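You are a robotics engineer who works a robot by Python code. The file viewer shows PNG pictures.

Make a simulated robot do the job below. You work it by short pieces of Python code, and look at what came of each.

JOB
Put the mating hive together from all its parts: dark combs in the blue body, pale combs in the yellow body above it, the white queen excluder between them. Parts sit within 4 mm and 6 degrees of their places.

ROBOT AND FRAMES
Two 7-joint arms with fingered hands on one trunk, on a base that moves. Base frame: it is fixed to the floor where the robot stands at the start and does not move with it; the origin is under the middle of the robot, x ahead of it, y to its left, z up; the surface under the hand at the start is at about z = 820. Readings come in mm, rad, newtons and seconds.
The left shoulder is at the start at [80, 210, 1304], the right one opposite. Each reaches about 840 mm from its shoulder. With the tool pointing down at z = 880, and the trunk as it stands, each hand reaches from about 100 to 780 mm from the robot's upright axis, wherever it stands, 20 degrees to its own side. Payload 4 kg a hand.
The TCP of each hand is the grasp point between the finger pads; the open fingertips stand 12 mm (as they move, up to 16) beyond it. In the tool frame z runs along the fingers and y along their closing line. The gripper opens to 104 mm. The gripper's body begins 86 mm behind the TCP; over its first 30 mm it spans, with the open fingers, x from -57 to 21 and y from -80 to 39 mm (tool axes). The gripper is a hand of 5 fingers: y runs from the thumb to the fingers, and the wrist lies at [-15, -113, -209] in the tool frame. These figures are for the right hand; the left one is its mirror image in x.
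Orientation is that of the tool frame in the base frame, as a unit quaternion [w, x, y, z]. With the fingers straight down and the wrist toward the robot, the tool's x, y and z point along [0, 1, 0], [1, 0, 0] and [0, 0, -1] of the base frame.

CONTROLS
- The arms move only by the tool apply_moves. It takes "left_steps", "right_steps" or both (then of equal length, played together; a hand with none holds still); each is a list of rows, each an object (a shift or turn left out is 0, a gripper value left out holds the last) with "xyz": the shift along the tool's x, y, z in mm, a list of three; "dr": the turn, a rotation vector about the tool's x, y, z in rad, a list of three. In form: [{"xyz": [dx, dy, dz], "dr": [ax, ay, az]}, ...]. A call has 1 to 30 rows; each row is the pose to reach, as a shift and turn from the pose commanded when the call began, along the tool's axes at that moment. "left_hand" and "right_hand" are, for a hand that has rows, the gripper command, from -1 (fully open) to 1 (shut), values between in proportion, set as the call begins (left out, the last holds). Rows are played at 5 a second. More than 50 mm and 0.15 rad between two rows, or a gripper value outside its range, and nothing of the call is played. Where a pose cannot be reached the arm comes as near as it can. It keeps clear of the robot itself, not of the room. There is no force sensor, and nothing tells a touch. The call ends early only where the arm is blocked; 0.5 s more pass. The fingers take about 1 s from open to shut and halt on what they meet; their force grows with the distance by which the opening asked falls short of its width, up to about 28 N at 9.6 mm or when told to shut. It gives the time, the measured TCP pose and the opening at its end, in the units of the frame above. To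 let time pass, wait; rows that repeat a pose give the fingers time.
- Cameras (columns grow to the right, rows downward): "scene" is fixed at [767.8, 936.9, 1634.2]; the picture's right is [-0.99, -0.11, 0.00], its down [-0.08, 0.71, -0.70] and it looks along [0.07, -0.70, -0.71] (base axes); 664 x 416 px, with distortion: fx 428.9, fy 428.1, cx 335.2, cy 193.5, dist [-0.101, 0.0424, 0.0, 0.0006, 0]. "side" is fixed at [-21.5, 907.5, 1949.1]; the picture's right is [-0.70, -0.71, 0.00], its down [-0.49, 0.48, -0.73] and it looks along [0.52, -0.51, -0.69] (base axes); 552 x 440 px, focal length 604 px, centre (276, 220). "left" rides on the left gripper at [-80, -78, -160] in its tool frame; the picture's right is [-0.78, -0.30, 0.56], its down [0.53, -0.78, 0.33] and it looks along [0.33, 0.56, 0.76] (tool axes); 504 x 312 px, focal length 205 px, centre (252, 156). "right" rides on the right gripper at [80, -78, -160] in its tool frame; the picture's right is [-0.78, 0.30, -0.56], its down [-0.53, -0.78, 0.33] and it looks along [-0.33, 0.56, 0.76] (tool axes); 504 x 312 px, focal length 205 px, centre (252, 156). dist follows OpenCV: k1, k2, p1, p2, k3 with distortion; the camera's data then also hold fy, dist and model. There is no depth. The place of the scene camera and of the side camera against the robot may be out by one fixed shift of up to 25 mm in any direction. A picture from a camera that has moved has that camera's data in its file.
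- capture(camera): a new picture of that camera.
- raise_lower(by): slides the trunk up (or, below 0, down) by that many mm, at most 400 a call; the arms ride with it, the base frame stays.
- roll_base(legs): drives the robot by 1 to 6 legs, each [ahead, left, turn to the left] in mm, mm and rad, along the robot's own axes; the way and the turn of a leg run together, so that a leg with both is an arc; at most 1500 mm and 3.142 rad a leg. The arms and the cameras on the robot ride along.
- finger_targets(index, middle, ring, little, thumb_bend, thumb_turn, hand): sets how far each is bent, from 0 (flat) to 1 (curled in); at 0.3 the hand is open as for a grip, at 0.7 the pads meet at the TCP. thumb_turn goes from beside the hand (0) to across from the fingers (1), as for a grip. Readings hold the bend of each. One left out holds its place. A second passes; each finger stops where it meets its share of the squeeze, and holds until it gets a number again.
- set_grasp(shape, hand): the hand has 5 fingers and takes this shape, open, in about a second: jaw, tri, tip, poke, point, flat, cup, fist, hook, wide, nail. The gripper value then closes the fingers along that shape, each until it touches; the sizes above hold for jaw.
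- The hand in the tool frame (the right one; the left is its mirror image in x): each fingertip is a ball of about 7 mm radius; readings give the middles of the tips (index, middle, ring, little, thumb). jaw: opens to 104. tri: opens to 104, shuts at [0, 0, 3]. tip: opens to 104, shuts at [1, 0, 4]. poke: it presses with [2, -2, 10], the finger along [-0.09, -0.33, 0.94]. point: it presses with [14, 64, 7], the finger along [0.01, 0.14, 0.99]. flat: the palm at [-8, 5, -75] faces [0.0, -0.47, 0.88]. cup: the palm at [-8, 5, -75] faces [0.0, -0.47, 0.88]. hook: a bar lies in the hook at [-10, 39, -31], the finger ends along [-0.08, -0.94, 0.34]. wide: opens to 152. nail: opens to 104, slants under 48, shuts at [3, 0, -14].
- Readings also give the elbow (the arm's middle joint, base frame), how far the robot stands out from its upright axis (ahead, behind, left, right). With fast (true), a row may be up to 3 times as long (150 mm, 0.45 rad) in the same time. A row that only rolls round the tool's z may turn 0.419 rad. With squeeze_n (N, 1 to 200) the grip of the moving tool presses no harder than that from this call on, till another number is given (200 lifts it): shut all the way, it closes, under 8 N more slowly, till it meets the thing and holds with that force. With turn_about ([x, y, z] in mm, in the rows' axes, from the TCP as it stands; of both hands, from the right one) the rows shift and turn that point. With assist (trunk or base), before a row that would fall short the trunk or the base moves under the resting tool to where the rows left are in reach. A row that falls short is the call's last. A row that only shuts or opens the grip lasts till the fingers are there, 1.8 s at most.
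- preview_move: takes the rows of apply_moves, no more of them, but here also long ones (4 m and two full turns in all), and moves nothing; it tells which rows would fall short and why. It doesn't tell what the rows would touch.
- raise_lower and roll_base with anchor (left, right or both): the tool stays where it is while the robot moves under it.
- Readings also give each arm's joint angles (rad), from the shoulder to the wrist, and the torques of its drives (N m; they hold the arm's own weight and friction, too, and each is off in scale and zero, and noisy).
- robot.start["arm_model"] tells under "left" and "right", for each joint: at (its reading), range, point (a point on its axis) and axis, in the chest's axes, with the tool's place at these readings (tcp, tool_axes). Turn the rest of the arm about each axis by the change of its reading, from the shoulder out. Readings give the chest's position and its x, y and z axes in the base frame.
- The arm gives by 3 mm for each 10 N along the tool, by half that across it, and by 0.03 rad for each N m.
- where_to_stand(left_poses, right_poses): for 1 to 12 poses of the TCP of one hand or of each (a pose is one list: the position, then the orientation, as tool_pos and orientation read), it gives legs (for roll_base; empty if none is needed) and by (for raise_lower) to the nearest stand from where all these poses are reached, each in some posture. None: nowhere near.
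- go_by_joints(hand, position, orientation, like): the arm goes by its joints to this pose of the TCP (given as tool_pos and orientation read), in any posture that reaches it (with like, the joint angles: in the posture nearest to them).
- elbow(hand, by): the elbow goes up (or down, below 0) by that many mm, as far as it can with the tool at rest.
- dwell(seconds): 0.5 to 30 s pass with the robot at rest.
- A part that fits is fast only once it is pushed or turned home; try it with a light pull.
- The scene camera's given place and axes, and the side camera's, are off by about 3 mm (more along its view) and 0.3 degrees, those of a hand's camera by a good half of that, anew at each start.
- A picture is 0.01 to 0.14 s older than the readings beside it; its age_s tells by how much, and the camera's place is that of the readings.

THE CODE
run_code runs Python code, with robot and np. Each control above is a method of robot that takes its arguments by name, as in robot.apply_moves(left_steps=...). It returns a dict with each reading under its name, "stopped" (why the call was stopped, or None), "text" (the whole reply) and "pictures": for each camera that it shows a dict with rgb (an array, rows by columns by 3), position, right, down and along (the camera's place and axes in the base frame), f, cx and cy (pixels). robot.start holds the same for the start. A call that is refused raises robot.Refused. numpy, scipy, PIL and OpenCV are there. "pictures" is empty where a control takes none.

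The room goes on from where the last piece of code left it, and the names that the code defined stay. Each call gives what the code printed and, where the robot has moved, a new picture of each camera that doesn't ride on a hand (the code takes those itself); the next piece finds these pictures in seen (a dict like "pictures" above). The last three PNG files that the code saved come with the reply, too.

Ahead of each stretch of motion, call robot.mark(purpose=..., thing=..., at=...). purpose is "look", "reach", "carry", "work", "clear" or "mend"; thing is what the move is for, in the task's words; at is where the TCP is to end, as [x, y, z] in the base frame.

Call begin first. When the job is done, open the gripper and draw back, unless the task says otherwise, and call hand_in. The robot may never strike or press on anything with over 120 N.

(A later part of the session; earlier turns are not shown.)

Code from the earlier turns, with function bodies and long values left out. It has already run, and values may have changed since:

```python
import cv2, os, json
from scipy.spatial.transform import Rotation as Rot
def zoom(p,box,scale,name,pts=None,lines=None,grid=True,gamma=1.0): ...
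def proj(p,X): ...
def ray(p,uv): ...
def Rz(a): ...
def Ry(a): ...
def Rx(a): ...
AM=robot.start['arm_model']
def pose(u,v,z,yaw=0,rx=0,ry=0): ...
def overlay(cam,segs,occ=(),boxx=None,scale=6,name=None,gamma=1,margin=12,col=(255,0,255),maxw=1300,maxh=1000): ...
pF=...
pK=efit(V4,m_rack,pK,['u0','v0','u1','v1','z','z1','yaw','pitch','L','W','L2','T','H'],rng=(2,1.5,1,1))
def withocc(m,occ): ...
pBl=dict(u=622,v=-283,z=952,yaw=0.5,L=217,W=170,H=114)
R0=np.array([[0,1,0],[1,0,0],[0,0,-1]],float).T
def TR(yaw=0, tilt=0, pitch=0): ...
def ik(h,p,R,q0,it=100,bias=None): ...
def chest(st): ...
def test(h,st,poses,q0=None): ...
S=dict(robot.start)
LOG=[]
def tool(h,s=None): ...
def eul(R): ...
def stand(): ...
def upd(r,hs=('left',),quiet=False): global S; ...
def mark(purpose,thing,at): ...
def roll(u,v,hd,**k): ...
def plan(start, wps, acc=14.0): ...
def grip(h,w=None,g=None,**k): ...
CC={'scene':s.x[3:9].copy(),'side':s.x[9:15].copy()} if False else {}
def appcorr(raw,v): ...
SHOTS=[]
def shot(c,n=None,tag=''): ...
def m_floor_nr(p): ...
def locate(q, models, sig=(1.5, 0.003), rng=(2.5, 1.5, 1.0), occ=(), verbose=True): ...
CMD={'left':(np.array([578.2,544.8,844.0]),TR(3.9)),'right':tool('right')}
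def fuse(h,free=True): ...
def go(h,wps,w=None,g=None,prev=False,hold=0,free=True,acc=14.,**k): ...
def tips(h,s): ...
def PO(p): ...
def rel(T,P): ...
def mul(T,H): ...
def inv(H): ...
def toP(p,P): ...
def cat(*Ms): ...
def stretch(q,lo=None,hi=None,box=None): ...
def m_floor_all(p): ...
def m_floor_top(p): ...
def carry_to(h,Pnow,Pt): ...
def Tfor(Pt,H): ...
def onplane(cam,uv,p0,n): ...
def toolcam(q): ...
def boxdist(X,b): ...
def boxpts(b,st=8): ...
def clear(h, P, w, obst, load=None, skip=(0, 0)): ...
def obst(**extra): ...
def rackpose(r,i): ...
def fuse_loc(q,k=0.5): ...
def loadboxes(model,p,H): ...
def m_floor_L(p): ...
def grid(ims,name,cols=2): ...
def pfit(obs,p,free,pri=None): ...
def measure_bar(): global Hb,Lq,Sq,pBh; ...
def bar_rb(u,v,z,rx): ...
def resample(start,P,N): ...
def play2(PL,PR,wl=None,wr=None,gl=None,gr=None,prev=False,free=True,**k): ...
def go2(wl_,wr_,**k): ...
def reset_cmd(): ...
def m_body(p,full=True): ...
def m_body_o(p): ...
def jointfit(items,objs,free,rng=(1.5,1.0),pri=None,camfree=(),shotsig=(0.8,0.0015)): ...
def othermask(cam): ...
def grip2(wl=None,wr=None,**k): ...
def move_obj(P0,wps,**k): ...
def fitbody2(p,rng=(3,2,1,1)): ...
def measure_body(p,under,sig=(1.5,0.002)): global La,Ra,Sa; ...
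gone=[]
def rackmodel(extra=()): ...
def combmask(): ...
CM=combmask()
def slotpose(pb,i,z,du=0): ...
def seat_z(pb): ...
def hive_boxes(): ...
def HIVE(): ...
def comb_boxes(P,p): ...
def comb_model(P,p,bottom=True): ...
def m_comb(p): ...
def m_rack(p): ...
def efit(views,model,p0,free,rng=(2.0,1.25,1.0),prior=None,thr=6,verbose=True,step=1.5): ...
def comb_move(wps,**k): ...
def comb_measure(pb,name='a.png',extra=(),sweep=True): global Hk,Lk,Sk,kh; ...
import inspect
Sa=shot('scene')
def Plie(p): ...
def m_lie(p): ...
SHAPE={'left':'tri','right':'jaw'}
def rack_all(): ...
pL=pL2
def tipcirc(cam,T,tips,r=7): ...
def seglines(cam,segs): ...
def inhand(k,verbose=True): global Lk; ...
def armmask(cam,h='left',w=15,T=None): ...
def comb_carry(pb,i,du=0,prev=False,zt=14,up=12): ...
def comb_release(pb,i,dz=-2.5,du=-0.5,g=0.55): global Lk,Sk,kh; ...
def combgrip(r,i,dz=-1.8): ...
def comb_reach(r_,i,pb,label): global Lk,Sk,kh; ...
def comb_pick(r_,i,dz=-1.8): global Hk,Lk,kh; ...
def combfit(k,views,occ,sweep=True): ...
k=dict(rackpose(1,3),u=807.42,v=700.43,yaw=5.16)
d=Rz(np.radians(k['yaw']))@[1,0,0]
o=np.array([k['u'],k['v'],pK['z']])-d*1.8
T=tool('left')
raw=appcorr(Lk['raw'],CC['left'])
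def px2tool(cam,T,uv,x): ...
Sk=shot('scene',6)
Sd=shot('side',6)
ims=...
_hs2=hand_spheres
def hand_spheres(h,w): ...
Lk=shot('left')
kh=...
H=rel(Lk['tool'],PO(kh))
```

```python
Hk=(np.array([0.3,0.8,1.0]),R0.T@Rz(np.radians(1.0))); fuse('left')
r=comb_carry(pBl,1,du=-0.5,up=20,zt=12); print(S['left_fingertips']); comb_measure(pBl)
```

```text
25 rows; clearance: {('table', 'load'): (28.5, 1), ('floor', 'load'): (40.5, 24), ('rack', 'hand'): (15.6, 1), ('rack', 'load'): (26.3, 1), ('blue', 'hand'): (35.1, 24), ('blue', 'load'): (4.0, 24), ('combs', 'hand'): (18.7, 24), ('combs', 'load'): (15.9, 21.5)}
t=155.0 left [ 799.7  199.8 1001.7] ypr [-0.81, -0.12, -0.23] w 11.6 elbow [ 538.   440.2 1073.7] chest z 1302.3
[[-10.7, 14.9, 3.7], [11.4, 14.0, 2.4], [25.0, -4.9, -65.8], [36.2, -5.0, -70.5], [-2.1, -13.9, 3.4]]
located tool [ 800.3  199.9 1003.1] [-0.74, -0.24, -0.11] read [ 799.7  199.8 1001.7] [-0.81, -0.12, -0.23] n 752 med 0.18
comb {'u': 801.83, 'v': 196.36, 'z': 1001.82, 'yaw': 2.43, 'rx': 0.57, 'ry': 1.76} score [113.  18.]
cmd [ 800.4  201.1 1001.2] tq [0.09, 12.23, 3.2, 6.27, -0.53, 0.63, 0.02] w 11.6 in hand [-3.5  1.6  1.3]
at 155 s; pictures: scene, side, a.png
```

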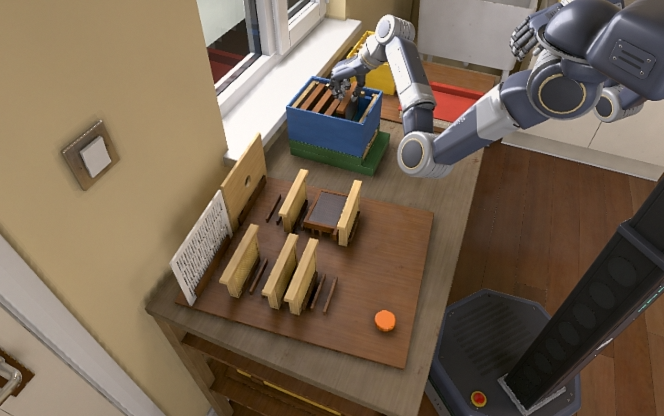

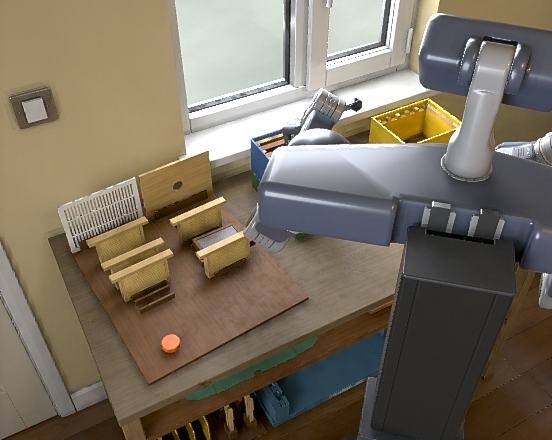

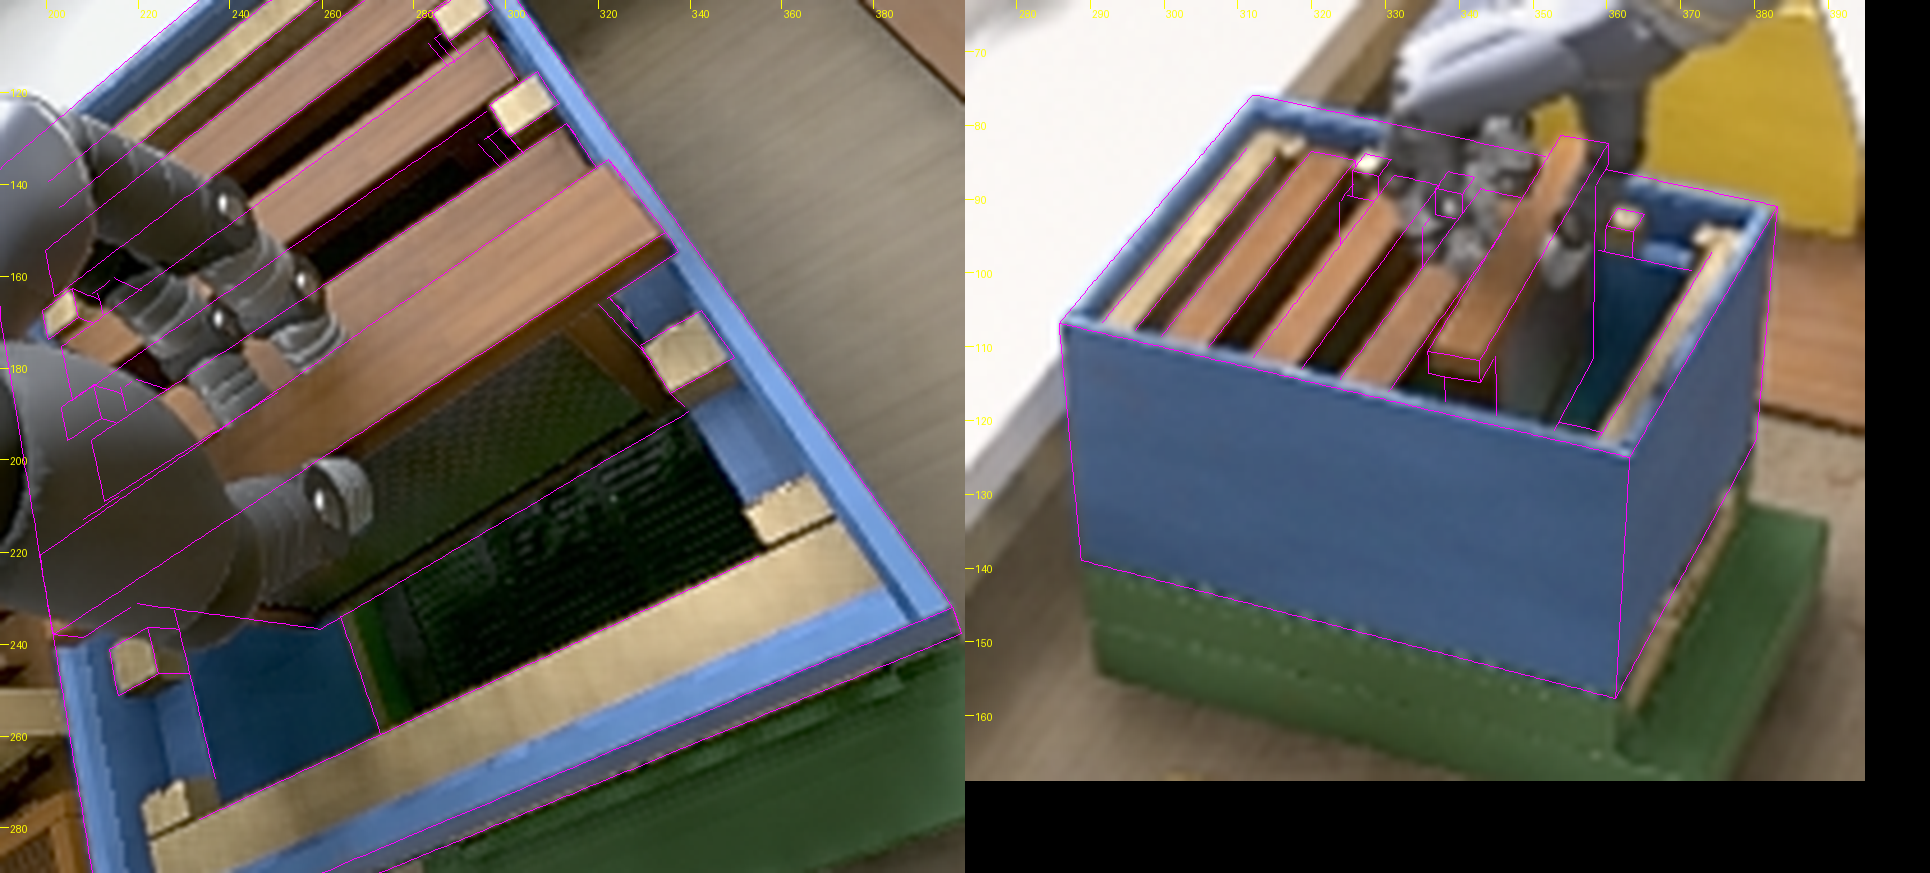

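```python
kh.update(ry=1.0,rx=0.3); Hk=rel(Lk['tool'],PO(kh))
r=comb_move([(slotpose(pBl,1,1000,-0.5),5,1.5),(slotpose(pBl,1,seat_z(pBl)+6.5,-0.5),9)]); comb_measure(pBl,sweep=False)
```

```text
t=156.6 left [799.9 204.9 979. ] ypr [-3.68, -0.85, -0.18] w 11.6 elbow [ 523.3  448.3 1059.9] chest z 1302.3
located tool [798.6 205.1 978.7] [-3.54, -0.61, -0.15] read [799.9 204.9 979. ] [-3.68, -0.85, -0.18] n 805 med 0.11
comb {'u': 802.88, 'v': 203.26, 'z': 977.85, 'yaw': -0.07, 'rx': 1.34, 'ry': 1.32} score [140.  14.]
cmd [800.3 206.7 978.9] tq [0.27, 10.92, 3.12, 6.13, -0.74, 0.56, 0.02] w 11.6 in hand [-1.6  4.4  0.9]
at 157 s; pictures: scene, side, a.png
```

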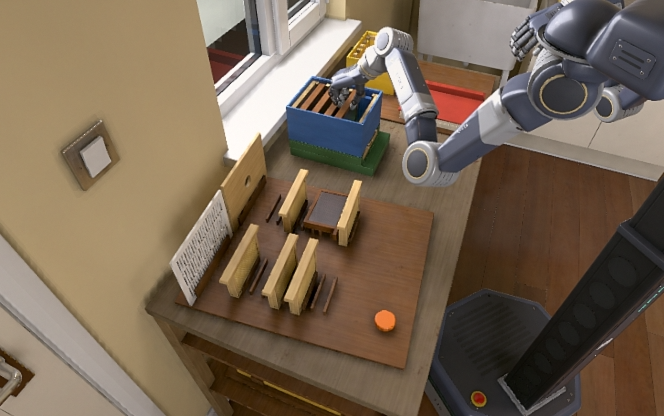

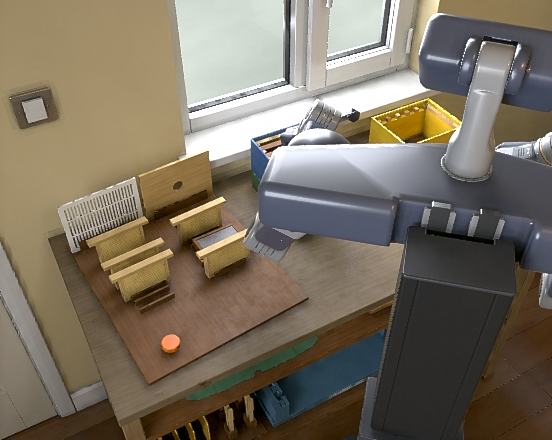

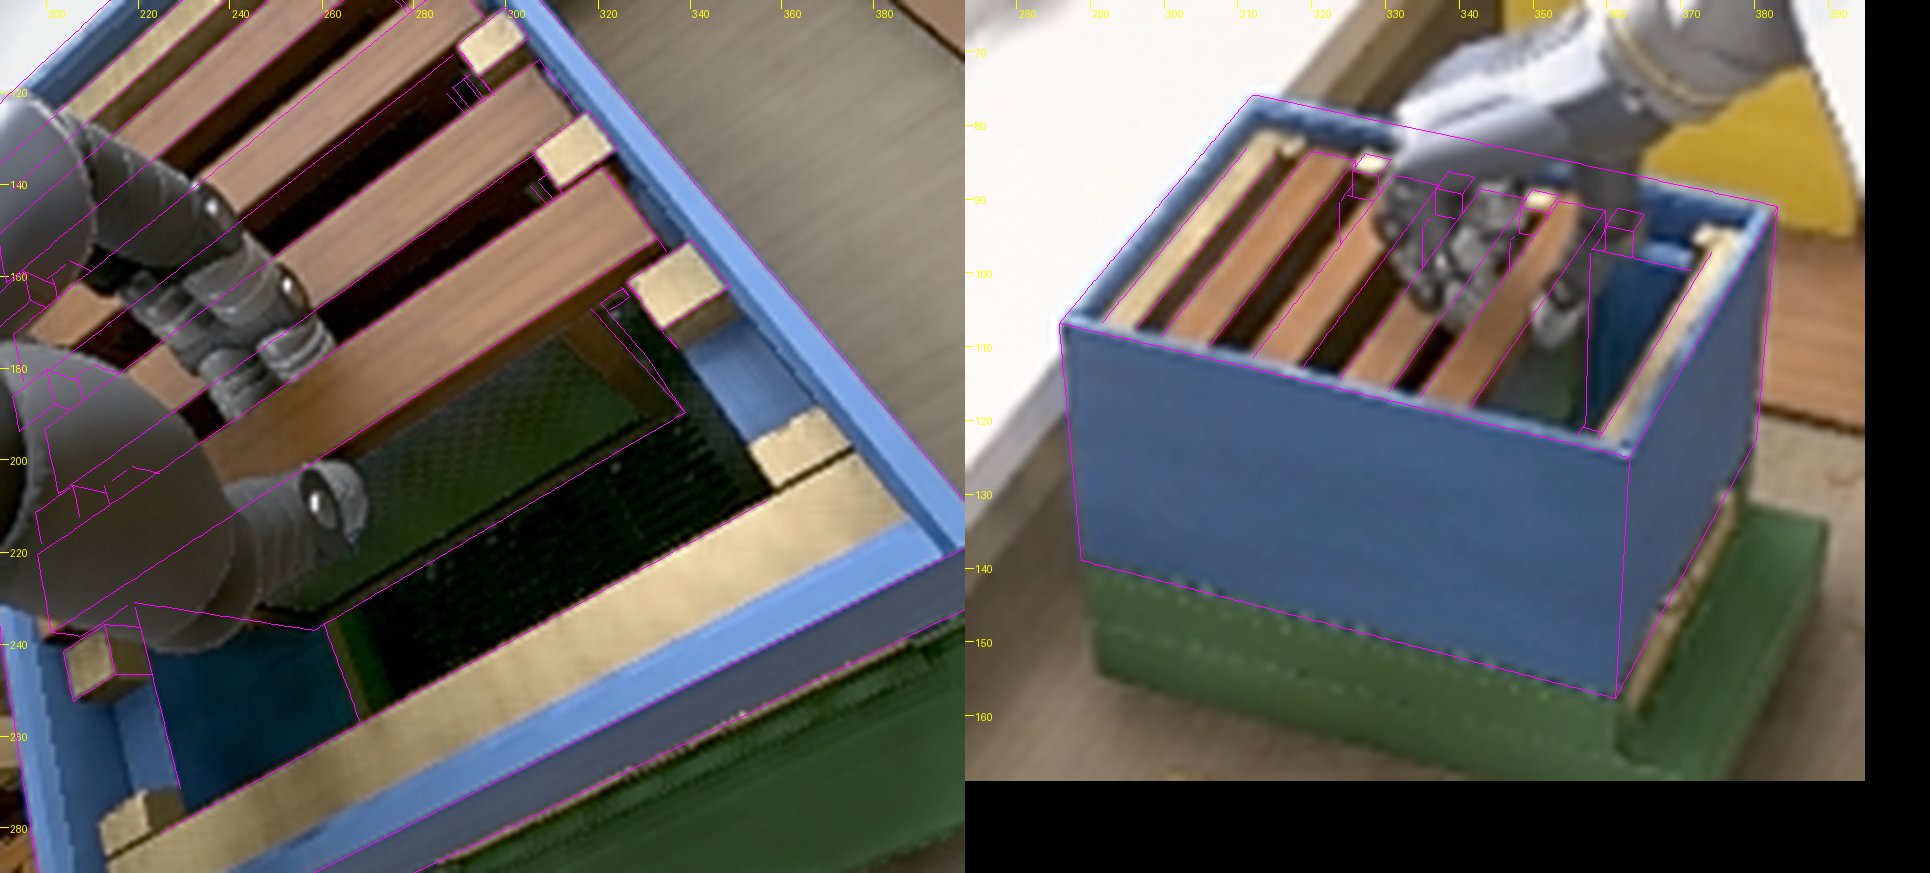

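```python
comb_release(pBl,1,dz=0,g=0.56)
```

```text
t=157.6 left [800.2 205.7 981.4] ypr [-3.68, -0.95, -0.25] w 20.9 elbow [ 525.3  451.2 1059.7] chest z 1302.3
[[-7.3, 19.2, 3.8], [9.3, 18.4, 3.6], [25.0, -4.9, -65.8], [36.2, -5.0, -70.5], [-0.5, -19.1, 3.2]]
located tool [799.5 205.9 982.1] [-3.54, -0.76, -0.23] read [800.2 205.7 981.4] [-3.68, -0.95, -0.25] n 804 med 0.12
{'u': 802.77, 'v': 202.47, 'z': 971.07, 'yaw': -0.39, 'ry': -0.48} [(187, 0.17), (21, 0.28)]
off its place [ 0.8  0.6 -2. ]
at 158 s; pictures: scene, side, a.png
```

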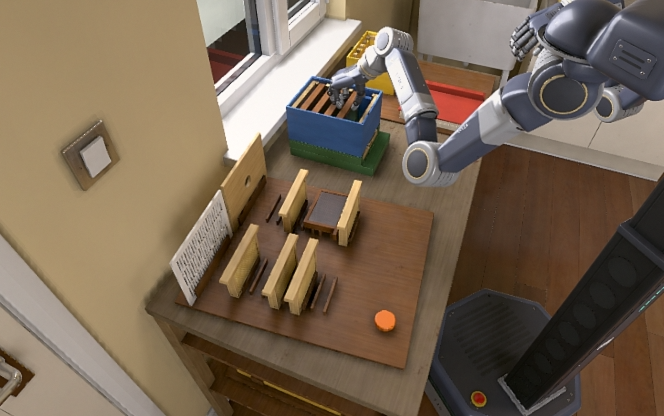

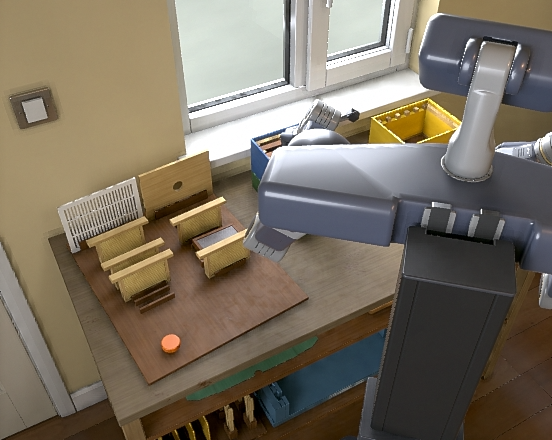

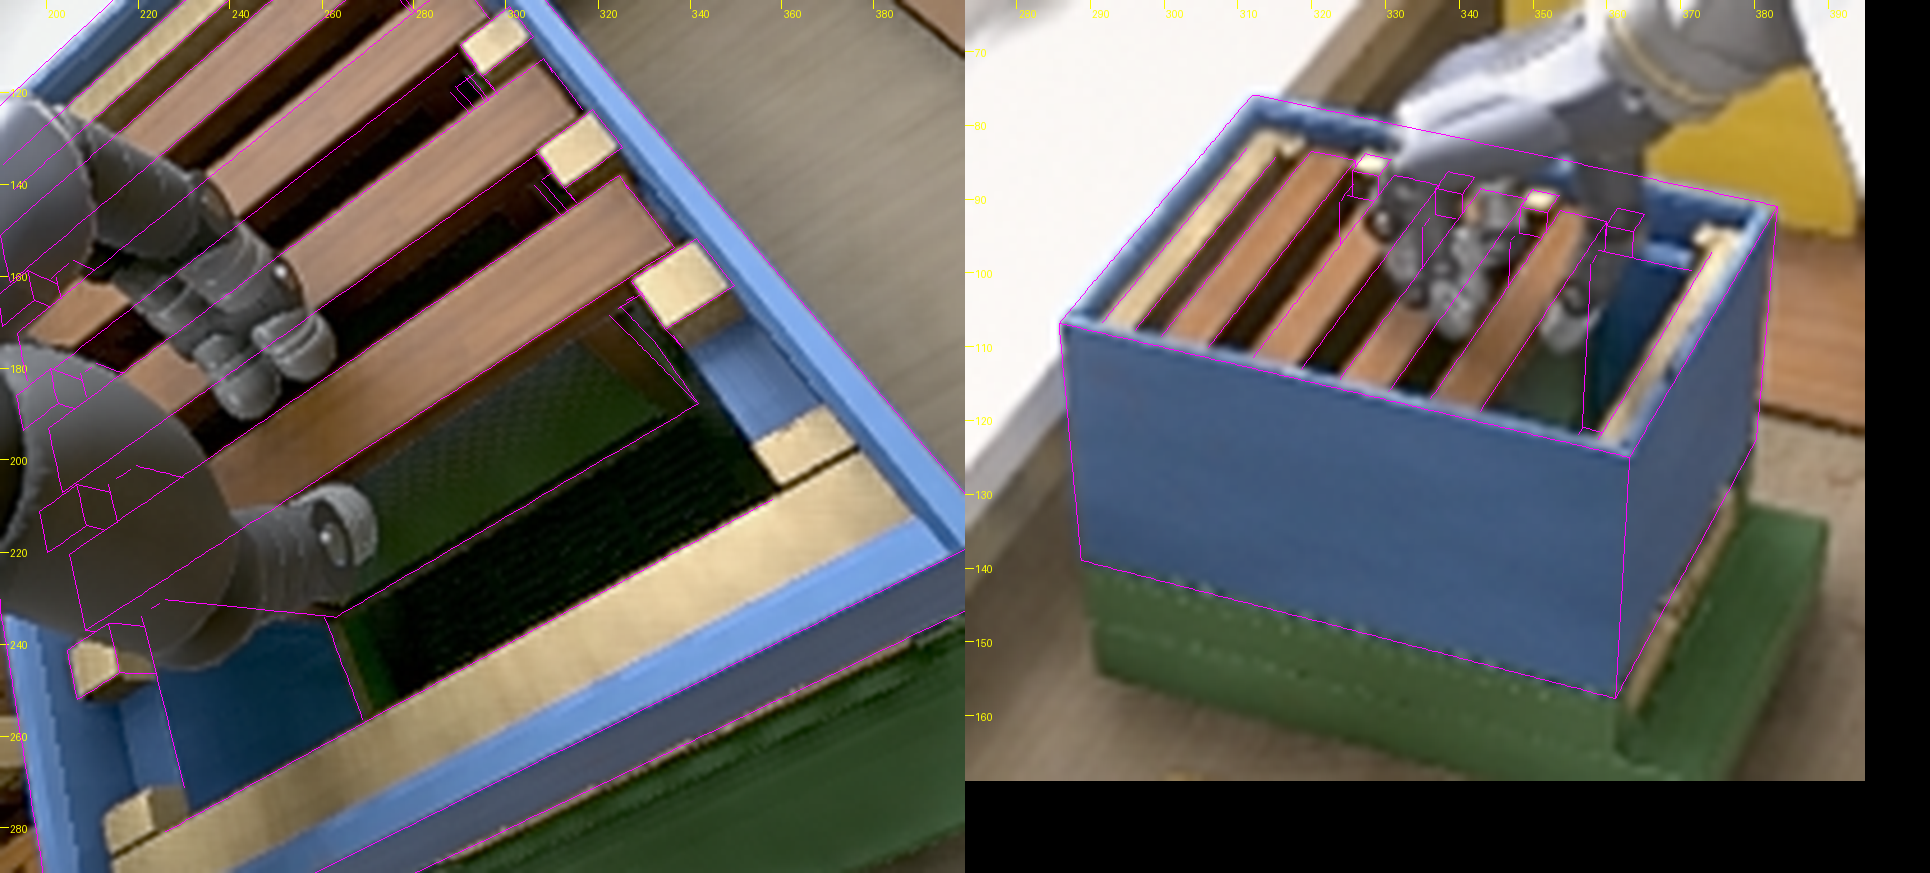

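```python
print(AM['left']['range'],AM['right']['range']); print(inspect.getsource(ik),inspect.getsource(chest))
print(stand(), pL)
qL=np.array(S['left_joint angles']); qR=np.array(S['right_joint angles']); print(qL,qR)
PLi=Plie(pL)
def sidegrip(P,down,t):
    # tool pose relative to the comb: y along -comb y, z along -comb x, leaning by t toward the top bar
    Rr=np.c_[[0,0,-1.],[0,-1.,0],[-1.,0,0]]@Ry(np.radians(t)); return (P[0]+P[1]@[0,0,-down],P[1]@Rr)
for st in[(147,359,-42.7,1303),(150,350,-25,1303),(156,330,0,1303)]:
    print(st); test('left',st,{'t%d'%t:sidegrip(PLi,42,t) for t in(0,10,20)},qL)
print(eul(sidegrip(PLi,42,10)[1]))
```

```text
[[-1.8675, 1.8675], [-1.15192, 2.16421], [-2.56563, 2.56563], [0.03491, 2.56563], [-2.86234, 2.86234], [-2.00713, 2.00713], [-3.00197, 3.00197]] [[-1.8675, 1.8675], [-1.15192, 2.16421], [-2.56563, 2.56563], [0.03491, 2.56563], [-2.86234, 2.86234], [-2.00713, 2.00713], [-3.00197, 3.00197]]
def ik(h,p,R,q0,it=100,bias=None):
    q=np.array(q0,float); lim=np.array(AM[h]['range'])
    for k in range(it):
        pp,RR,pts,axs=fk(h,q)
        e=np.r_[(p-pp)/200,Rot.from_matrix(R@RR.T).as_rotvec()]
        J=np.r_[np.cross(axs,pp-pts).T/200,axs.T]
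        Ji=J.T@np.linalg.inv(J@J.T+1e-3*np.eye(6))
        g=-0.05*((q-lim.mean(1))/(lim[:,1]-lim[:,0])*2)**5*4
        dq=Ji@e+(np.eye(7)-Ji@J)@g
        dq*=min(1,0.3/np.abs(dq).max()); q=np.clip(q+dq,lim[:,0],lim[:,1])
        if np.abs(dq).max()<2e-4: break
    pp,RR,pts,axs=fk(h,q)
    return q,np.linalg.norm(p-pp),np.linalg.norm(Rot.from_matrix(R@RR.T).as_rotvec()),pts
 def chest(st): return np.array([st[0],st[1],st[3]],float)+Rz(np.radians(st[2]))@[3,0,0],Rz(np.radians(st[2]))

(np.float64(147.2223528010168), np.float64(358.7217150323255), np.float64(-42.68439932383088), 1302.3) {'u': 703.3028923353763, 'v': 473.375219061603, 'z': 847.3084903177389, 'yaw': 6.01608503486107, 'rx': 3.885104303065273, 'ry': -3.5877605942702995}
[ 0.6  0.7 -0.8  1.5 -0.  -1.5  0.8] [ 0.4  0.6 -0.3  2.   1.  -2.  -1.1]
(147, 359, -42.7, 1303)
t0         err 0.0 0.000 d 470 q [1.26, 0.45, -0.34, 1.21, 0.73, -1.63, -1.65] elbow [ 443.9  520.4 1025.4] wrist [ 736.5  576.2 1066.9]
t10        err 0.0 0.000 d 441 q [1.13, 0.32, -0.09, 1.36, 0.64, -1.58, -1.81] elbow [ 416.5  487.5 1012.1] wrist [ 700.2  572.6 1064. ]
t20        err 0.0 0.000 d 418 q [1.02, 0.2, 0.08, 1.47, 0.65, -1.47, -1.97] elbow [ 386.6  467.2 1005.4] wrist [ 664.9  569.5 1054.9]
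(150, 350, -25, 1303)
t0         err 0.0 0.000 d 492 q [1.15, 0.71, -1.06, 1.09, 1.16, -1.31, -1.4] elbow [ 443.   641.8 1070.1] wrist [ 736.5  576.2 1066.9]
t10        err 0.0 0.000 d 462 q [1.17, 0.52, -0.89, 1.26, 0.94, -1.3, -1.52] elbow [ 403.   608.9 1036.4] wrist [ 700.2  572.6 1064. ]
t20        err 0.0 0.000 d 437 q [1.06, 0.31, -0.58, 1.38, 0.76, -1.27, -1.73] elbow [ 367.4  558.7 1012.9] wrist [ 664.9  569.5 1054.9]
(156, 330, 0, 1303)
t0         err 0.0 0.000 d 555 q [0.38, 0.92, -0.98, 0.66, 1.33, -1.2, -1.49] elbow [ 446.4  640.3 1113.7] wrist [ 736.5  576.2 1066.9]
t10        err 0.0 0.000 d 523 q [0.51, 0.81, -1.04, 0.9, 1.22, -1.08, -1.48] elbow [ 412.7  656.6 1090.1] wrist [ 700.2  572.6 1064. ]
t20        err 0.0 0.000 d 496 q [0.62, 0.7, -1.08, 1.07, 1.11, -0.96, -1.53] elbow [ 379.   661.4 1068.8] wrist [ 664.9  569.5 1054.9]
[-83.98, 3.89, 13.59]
at 158 s; pictures: none, as the robot has not moved
```

```python
def palmup(P,depth=15,t=0):
    return None
for st in[(152,350,-25,1303),(152,350,-25,1380),(155,340,-15,1350),(150,355,-32,1340)]:
    print('==',st)
    Ch=pose(570,330,1030,55)
    test('left',st,{'pick':sidegrip(PLi,42,8),'hand':sidegrip(Ch,42,8)},qL)
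    test('right',st,{'hand':(Ch[0],TR(55)),'over':((767,202,1105),TR(0)),'slot0':((767,202,985),TR(0))},qR)
    Rp=np.c_[[-1.,0,0],[0,0,-1.],[0,-1.,0]]
    test('left',st,{'excl':((932,717,970),TR(5)),'exclup':((900,700,1100),TR(5)),'45':((837,250,1076),Rx(np.radians(45))@Rp),'flat':((837,300,992),Rp)},np.array([1.6,.3,0,1.8,.4,-1.6,-.7]))
```

```text
== (152, 350, -25, 1303)
pick       err 0.0 0.000 d 466 q [1.17, 0.55, -0.92, 1.24, 0.97, -1.31, -1.49] elbow [ 410.7  615.3 1041. ] wrist [ 707.4  573.3 1065.1]
hand       err 0.0 0.000 d 418 q [0.91, 0.03, -0.27, 1.47, 1.45, -1.73, -0.17] elbow [ 302.6  505.9 1002.9] wrist [ 597.1  566.5 1002.3]
hand       err 0.0 0.000 d 400 q [-0.0, 0.97, -1.14, 1.55, 0.98, -1.27, -0.09] elbow [ 348.4    6.4 1126.9] wrist [ 517.2  228.4 1239.2]
over       err 0.0 0.000 d 522 q [-0.17, 1.35, -1.04, 0.91, 0.74, -1.26, 0.52] elbow [ 411.2   31.4 1227.7] wrist [ 653.5  187.  1314.2]
slot0      err 0.0 0.000 d 533 q [-0.19, 1.13, -1.04, 0.83, 0.59, -1.05, 0.52] elbow [ 390.6   44.  1166. ] wrist [ 653.5  187.  1194.2]
excl       err 0.0 0.000 d 563 q [0.89, 1.06, -0.18, 0.59, 0.35, -1.02, -0.32] elbow [ 537.6  620.1 1139.5] wrist [ 817.7  722.  1179.3]
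exclup     err 0.0 0.000 d 513 q [0.97, 1.12, -0.29, 0.96, 0.4, -1.41, -0.16] elbow [ 535.4  642.9 1154.6] wrist [ 785.7  705.  1309.3]
45         err 0.0 0.000 d 543 q [0.02, 1.2, 0.16, 0.76, -0.02, -1.9, 1.91] elbow [ 560.9  393.1 1175.6] wrist [ 822.1  317.7 1304.2]
flat       err 0.0 0.000 d 546 q [0.47, 0.83, -0.06, 0.73, 0.97, -1.56, 1.57] elbow [ 521.9  513.2 1087.3] wrist [ 822.1  509.3 1105.4]
== (152, 350, -25, 1380)
pick       err 0.0 0.000 d 509 q [1.1, 0.52, -0.9, 0.99, 1.01, -1.13, -1.67] elbow [ 412.1  602.4 1113.5] wrist [ 707.4  573.3 1065.1]
hand       err 0.0 0.000 d 477 q [0.96, 0.07, -0.34, 1.18, 1.44, -1.68, -0.43] elbow [ 311.7  512.1 1079.8] wrist [ 597.1  566.5 1002.3]
hand       err 0.0 0.000 d 420 q [-0.11, 0.66, -0.91, 1.46, 0.74, -1.25, -0.33] elbow [ 295.7   53.4 1135.9] wrist [ 517.2  228.4 1239.2]
over       err 0.0 0.000 d 526 q [-0.25, 1.11, -0.78, 0.88, 0.45, -1.19, 0.42] elbow [ 391.7   61.9 1235.7] wrist [ 653.5  187.  1314.2]
slot0      err 0.0 0.000 d 554 q [-0.3, 0.98, -0.81, 0.67, 0.39, -0.89, 0.43] elbow [ 373.5   77.9 1202.4] wrist [ 653.5  187.  1194.2]
excl       err 0.0 0.000 d 585 q [0.87, 1.05, -0.18, 0.34, 0.41, -0.78, -0.41] elbow [ 538.8  615.2 1214.8] wrist [ 817.6  722.  1179.3]
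exclup     err 0.0 0.000 d 518 q [0.92, 0.97, -0.2, 0.93, 0.32, -1.26, -0.23] elbow [ 520.7  620.1 1195.4] wrist [ 785.7  705.  1309.3]
45         err 0.0 0.000 d 548 q [-0.08, 1.1, 0.47, 0.72, -0.28, -1.73, 1.8] elbow [ 535.4  370.  1230.1] wrist [ 822.1  317.7 1304.2]
flat       err 0.0 0.000 d 579 q [0.29, 0.91, 0.69, 0.42, 0.36, -1.48, 1.24] elbow [ 535.9  460.2 1183.7] wrist [ 822.   509.3 1105.4]
== (155, 340, -15, 1350)
pick       err 0.0 0.000 d 511 q [0.9, 0.66, -1.07, 0.98, 1.15, -1.08, -1.55] elbow [ 417.4  640.6 1107.4] wrist [ 707.4  573.3 1065.1]
hand       err 0.0 0.000 d 469 q [1.01, 0.15, -0.73, 1.22, 1.56, -1.56, -0.32] elbow [ 300.9  552.2 1051.7] wrist [ 597.1  566.5 1002.3]
hand       err 0.0 0.000 d 374 q [0.13, 0.65, -1.0, 1.66, 0.71, -1.34, -0.18] elbow [ 331.2   34.4 1104.5] wrist [ 517.2  228.4 1239.2]
over       err 0.0 0.000 d 482 q [0.06, 1.15, -1.0, 1.15, 0.57, -1.32, 0.59] elbow [ 427.7   13.9 1217.2] wrist [ 653.5  187.  1314.2]
slot0      err 0.0 0.000 d 506 q [0.04, 0.95, -1.03, 1.01, 0.43, -1.06, 0.6] elbow [ 399.6   28.4 1166.6] wrist [ 653.5  187.  1194.2]
excl       err 0.1 0.000 d 593 q [0.66, 1.18, -0.3, 0.2, 0.5, -0.76, -0.35] elbow [ 533.9  630.3 1218.7] wrist [ 817.6  722.  1179.2]
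exclup     err 0.0 0.000 d 533 q [0.79, 1.11, -0.45, 0.83, 0.48, -1.23, -0.1] elbow [ 508.2  660.4 1202.3] wrist [ 785.7  705.  1309.3]
45         err 0.0 0.000 d 575 q [-0.07, 1.26, -0.15, 0.46, 0.27, -1.67, 1.98] elbow [ 552.1  433.6 1239.9] wrist [ 822.1  317.8 1304.2]
flat       err 0.0 0.000 d 589 q [0.23, 1.0, 0.08, 0.28, 0.88, -1.39, 1.34] elbow [ 528.9  511.5 1172.6] wrist [ 822.   509.2 1105.5]
== (150, 355, -32, 1340)
pick       err 0.0 0.000 d 475 q [1.15, 0.4, -0.57, 1.18, 0.8, -1.36, -1.69] elbow [ 407.3  555.6 1057.7] wrist [ 707.4  573.3 1065.1]
hand       err 0.0 0.000 d 438 q [0.81, 0.0, 0.03, 1.38, 1.41, -1.78, -0.31] elbow [ 310.4  484.2 1040.3] wrist [ 597.1  566.5 1002.3]
hand       err 0.0 0.000 d 434 q [-0.19, 0.86, -1.0, 1.4, 0.91, -1.24, -0.28] elbow [ 307.2   38.9 1137.4] wrist [ 517.2  228.4 1239.2]
over       err 0.0 0.000 d 550 q [-0.4, 1.28, -0.85, 0.7, 0.6, -1.16, 0.38] elbow [ 384.5   73.1 1243.4] wrist [ 653.5  187.  1314.2]
slot0      err 0.0 0.000 d 569 q [-0.45, 1.13, -0.84, 0.53, 0.53, -0.89, 0.36] elbow [ 368.7   90.9 1199.7] wrist [ 653.5  187.  1194.2]
excl       err 0.0 0.000 d 565 q [1.01, 1.0, -0.02, 0.57, 0.27, -0.97, -0.43] elbow [ 546.   594.5 1160.7] wrist [ 817.7  722.  1179.3]
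exclup     err 0.0 0.000 d 506 q [0.98, 1.0, 0.04, 1.01, 0.18, -1.41, -0.34] elbow [ 550.9  587.5 1162.7] wrist [ 785.7  705.  1309.2]
45         err 0.0 0.000 d 524 q [-0.22, 1.4, 1.38, 0.89, -1.18, -1.63, 1.48] elbow [ 525.8  269.2 1286.4] wrist [ 822.   317.8 1304.2]
flat       err 0.0 0.000 d 547 q [0.19, 1.07, 1.51, 0.73, -0.35, -1.68, 1.06] elbow [ 567.1  377.6 1195.3] wrist [ 822.1  509.3 1105.4]
at 158 s; pictures: none, as the robot has not moved
```

```python
c,Rc=CMD['left']; r=go('left',[(c+[0,0,25],Rc,14,10),(c+[0,0,70],Rc,25)])
G=sidegrip(PLi,40,0); mark('mend','fallen dark comb',G[0])
r=roll(152,350,-27); reset_cmd()
hov=(G[0]+G[1]@[0,0,-100],G[1]); wp=[(*hov,42)]
print(hov[0]); clear('left',plan(CMD['left'],wp),24,obst(**HIVE())); go('left',wp,prev=True);
```

```text
t=159.2 left [ 800.5  205.9 1051.3] ypr [-3.68, -0.95, -0.25] w 21.6 elbow [ 555.6  442.2 1083.7] chest z 1302.7
t=160.6 left [ 820.3  371.6 1050.2] ypr [11.57, -1.06, -0.2] w 21.6 elbow [ 525.2  538.1 1087.7] chest z 1304.5
t=160.6 right [ 477.    23.2 1098. ] ypr [62.23, -0.37, -20.2] w 44.9 elbow [ 223.4    6.1 1041.1] chest z 1304.5
stand [ 150.6  346.9  -27.6 1304.5]
[737.5 470.  949.4]
16 rows; clearance: {('rack', 'hand'): (32.2, 15)}
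16 rows; every row is in reach
left fingertips at the last pose, as now bent (base frame): [[826.0, 237.0, 943.0], [844.0, 235.0, 944.0], [859.0, 254.0, 1007.0], [870.0, 253.0, 1014.0], [841.0, 273.0, 947.0]]
at 161 s; pictures: scene, side
```

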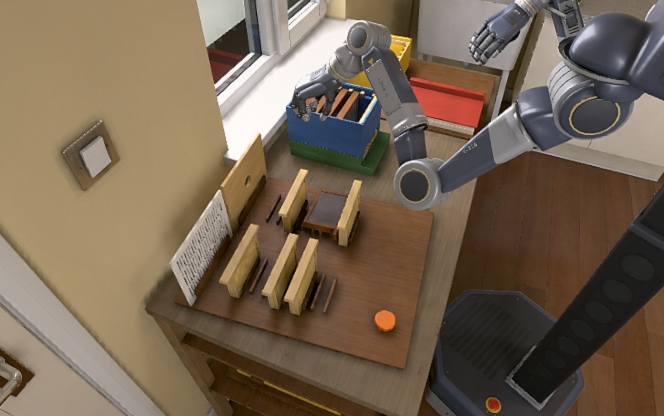

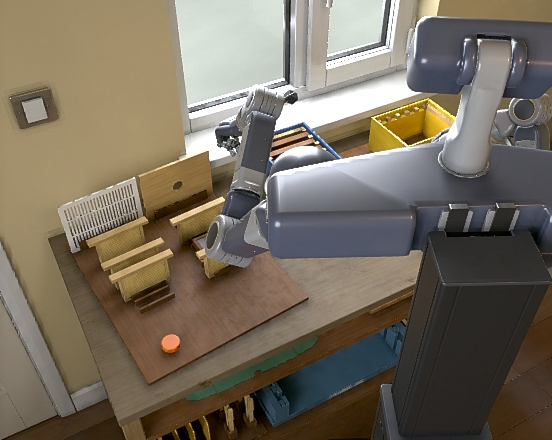

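```python
r=robot.set_grasp(shape='wide',hand='left'); upd(r); SHAPE['left']='wide'; print(S['left_fingertips'],S['left_bend'])
r=go('left',wp)
Lk=shot('left'); Sk=shot('scene'); Sd=shot('side')
zoom(Lk,(0,0,504,312),2.6,'a.png',gamma=.75)
```

```text
t=161.5 left [ 820.7  373.9 1051.5] ypr [11.57, -0.9, -0.21] w 149.2 elbow [ 525.2  538.1 1087.7] chest z 1302.9
[[-6.1, 79.8, -13.1], [10.6, 79.6, -10.8], [27.8, 74.8, -11.9], [46.4, 70.2, -29.3], [0.4, -81.9, -12.7]] [0.16, 0.18, 0.2, 0.12, 0.0, 1.0]
t=165.2 left [738.3 471.6 949.3] ypr [-83.96, 3.74, 3.37] w 152.0 elbow [ 447.1  625.9 1064.6] chest z 1303.5
at 165 s; pictures: scene, side, a.png
```

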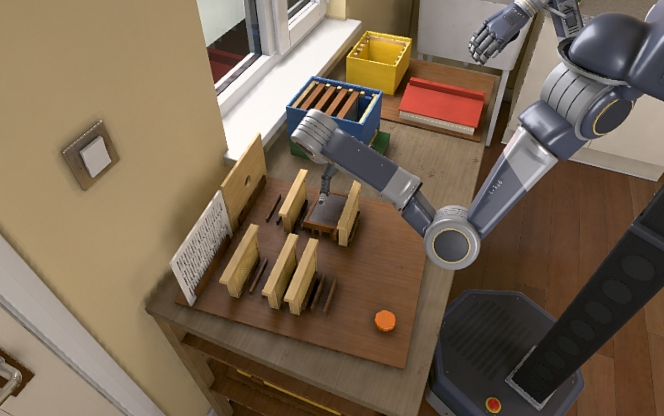

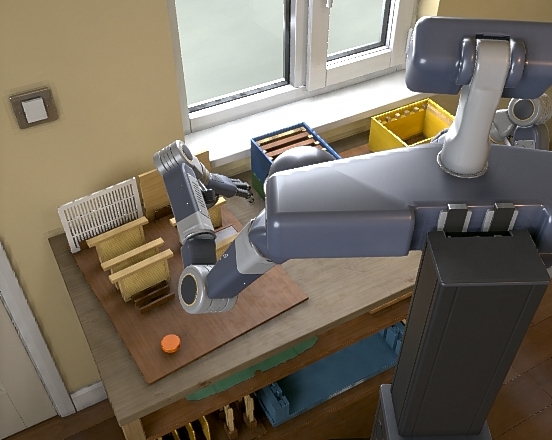

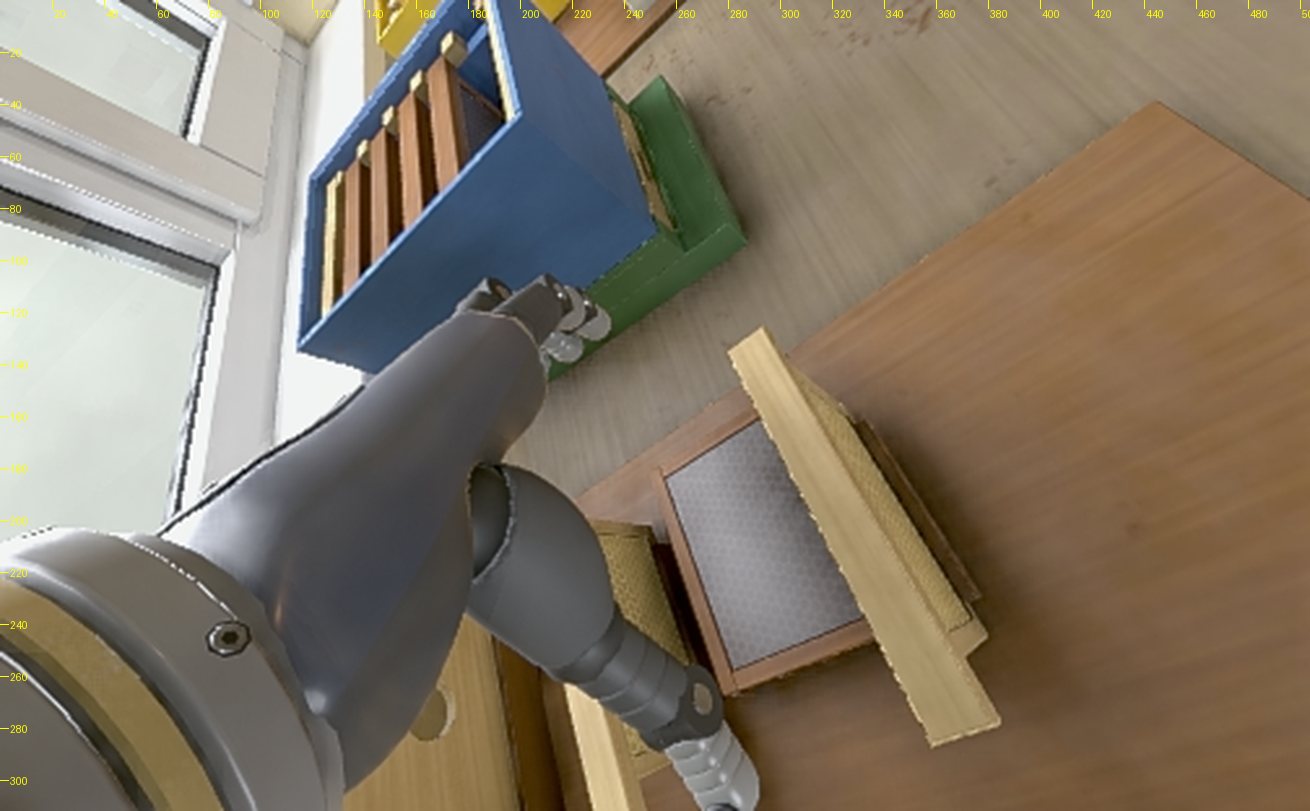

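```python
def polymask(P):
    m=np.zeros((312,504),np.uint8); cv2.fillPoly(m,[np.array(P,np.int32)],1); return m>0
WM=polymask([(0,198),(58,198),(135,142),(170,112),(186,102),(215,100),(240,118),(236,136),(216,146),(214,160),(202,176),(222,186),(236,204),(240,232),(280,256),(298,300),(298,312),(255,312),(245,292),(178,243),(165,275),(135,312),(0,312)])
Lk['mask']=WM
locate(Lk,[m_rack(pK),m_floor_nr(pF),m_body(pBl)],occ=hive_boxes()); fuse_loc(Lk,0.5)
Lold=[q for q in SHOTS if q['cam']=='left' and 104<q['S']['time_s']<105][-1]
pL=efit([Lk,Lold,Sa],withocc(m_lie,m_rack(pK)[1]),pL,['u','v','z','yaw','rx','ry'],rng=(3,2,1.25,1),prior=dict(rx=3,ry=3))
overlay(Lk,*cat(rack_all(),m_body(pBl),m_floor_nr(pF)),boxx=(200,60,420,312),scale=4,gamma=.7,name='a.png'); print(S['left_fingertips'],S['left_bend'],CMD['left'][0])
```

```text
located tool [736.6 474.2 950.2] [-84.17, 3.87, 3.53] read [738.3 471.6 949.3] [-83.96, 3.74, 3.37] n 930 med 0.25
{'u': 703.6, 'v': 473.39, 'z': 846.91, 'yaw': 5.75, 'rx': 3.66, 'ry': -3.64} [(116, 0.35), (147, 0.1), (135, 0.24)]
[[-5.0, 82.6, -14.2], [11.5, 82.5, -13.0], [28.5, 82.3, -17.2], [46.7, 76.5, -36.7], [0.5, -82.9, -14.9]] [0.14, 0.16, 0.13, 0.0, 0.0, 1.0] [737.3 472.5 949.3]
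at 165 s; pictures: a.png
```

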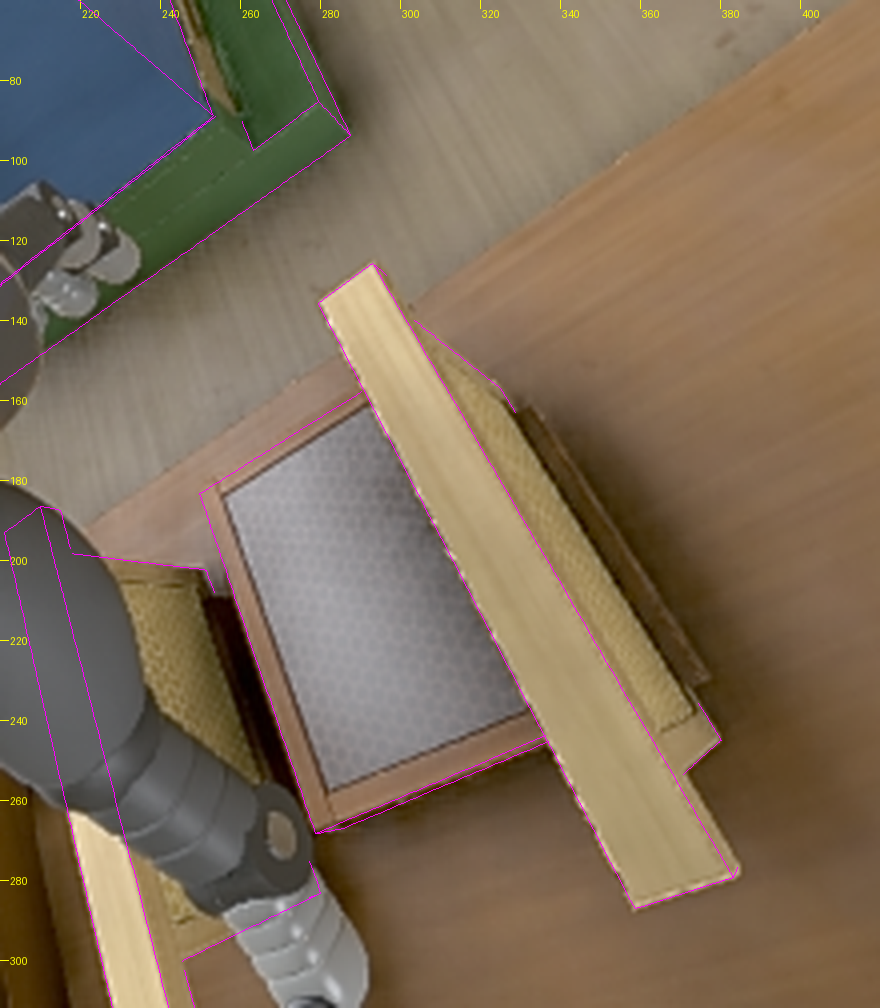

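```python
PLi=Plie(pL); G=sidegrip(PLi,39,-1); G=(G[0]+G[1]@[0,0,-2.5],G[1])
r=go('left',[(G[0]+G[1]@[0,0,-35],G[1],22,15),(*G,10)],g=-0.82); print(G[0],S['left_fingertips'],S['left_joint torques'],LOG[-2]['left_joint torques'])
Lk=shot('left'); Lk['mask']=WM; Sk=shot('scene'); locate(Lk,[rack_all(),m_floor_nr(pF),m_body(pBl)],occ=hive_boxes())
tp=[np.array(t)+[2.5,0,2.5] for t in S['left_fingertips']]
for t in tp: print(rel(PLi,(Lk['tool'][0]+Lk['tool'][1]@t,np.eye(3)))[0])
grid([overlay(Lk,*rack_all(),boxx=(170,80,400,312),scale=3.6,gamma=.7),overlay(Sk,*rack_all(),boxx=(270,150,400,270),scale=7,gamma=.75)],'a.png')
```

```text
t=167.1 left [743.9 475.2 852.3] ypr [-83.96, 3.7, 2.91] w 139.9 elbow [ 435.6  607.8 1050.8] chest z 1303.5
[742.2 477.  851.9] [[-5.5, 74.3, -7.8], [11.1, 76.6, -6.9], [27.6, 76.4, -11.0], [44.0, 73.1, -32.1], [-0.2, -77.3, -9.2]] [0.29, 9.5, 2.96, 6.89, 0.56, 0.2, 0.08] [-0.59, 10.5, 3.58, 6.06, 0.5, 0.39, 0.05]
located tool [743.4 479.2 853. ] [-83.94, 3.79, 3.1] read [743.9 475.2 852.3] [-83.96, 3.7, 2.91] n 1039 med 0.24
[  8.5 -72.2 -37.9]
[  7.4 -74.4 -54.5]
[ 11.4 -74.1 -71. ]
[ 32.3 -70.8 -87.6]
[ 10.2  79.4 -42.4]
at 167 s; pictures: scene, side, a.png
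```

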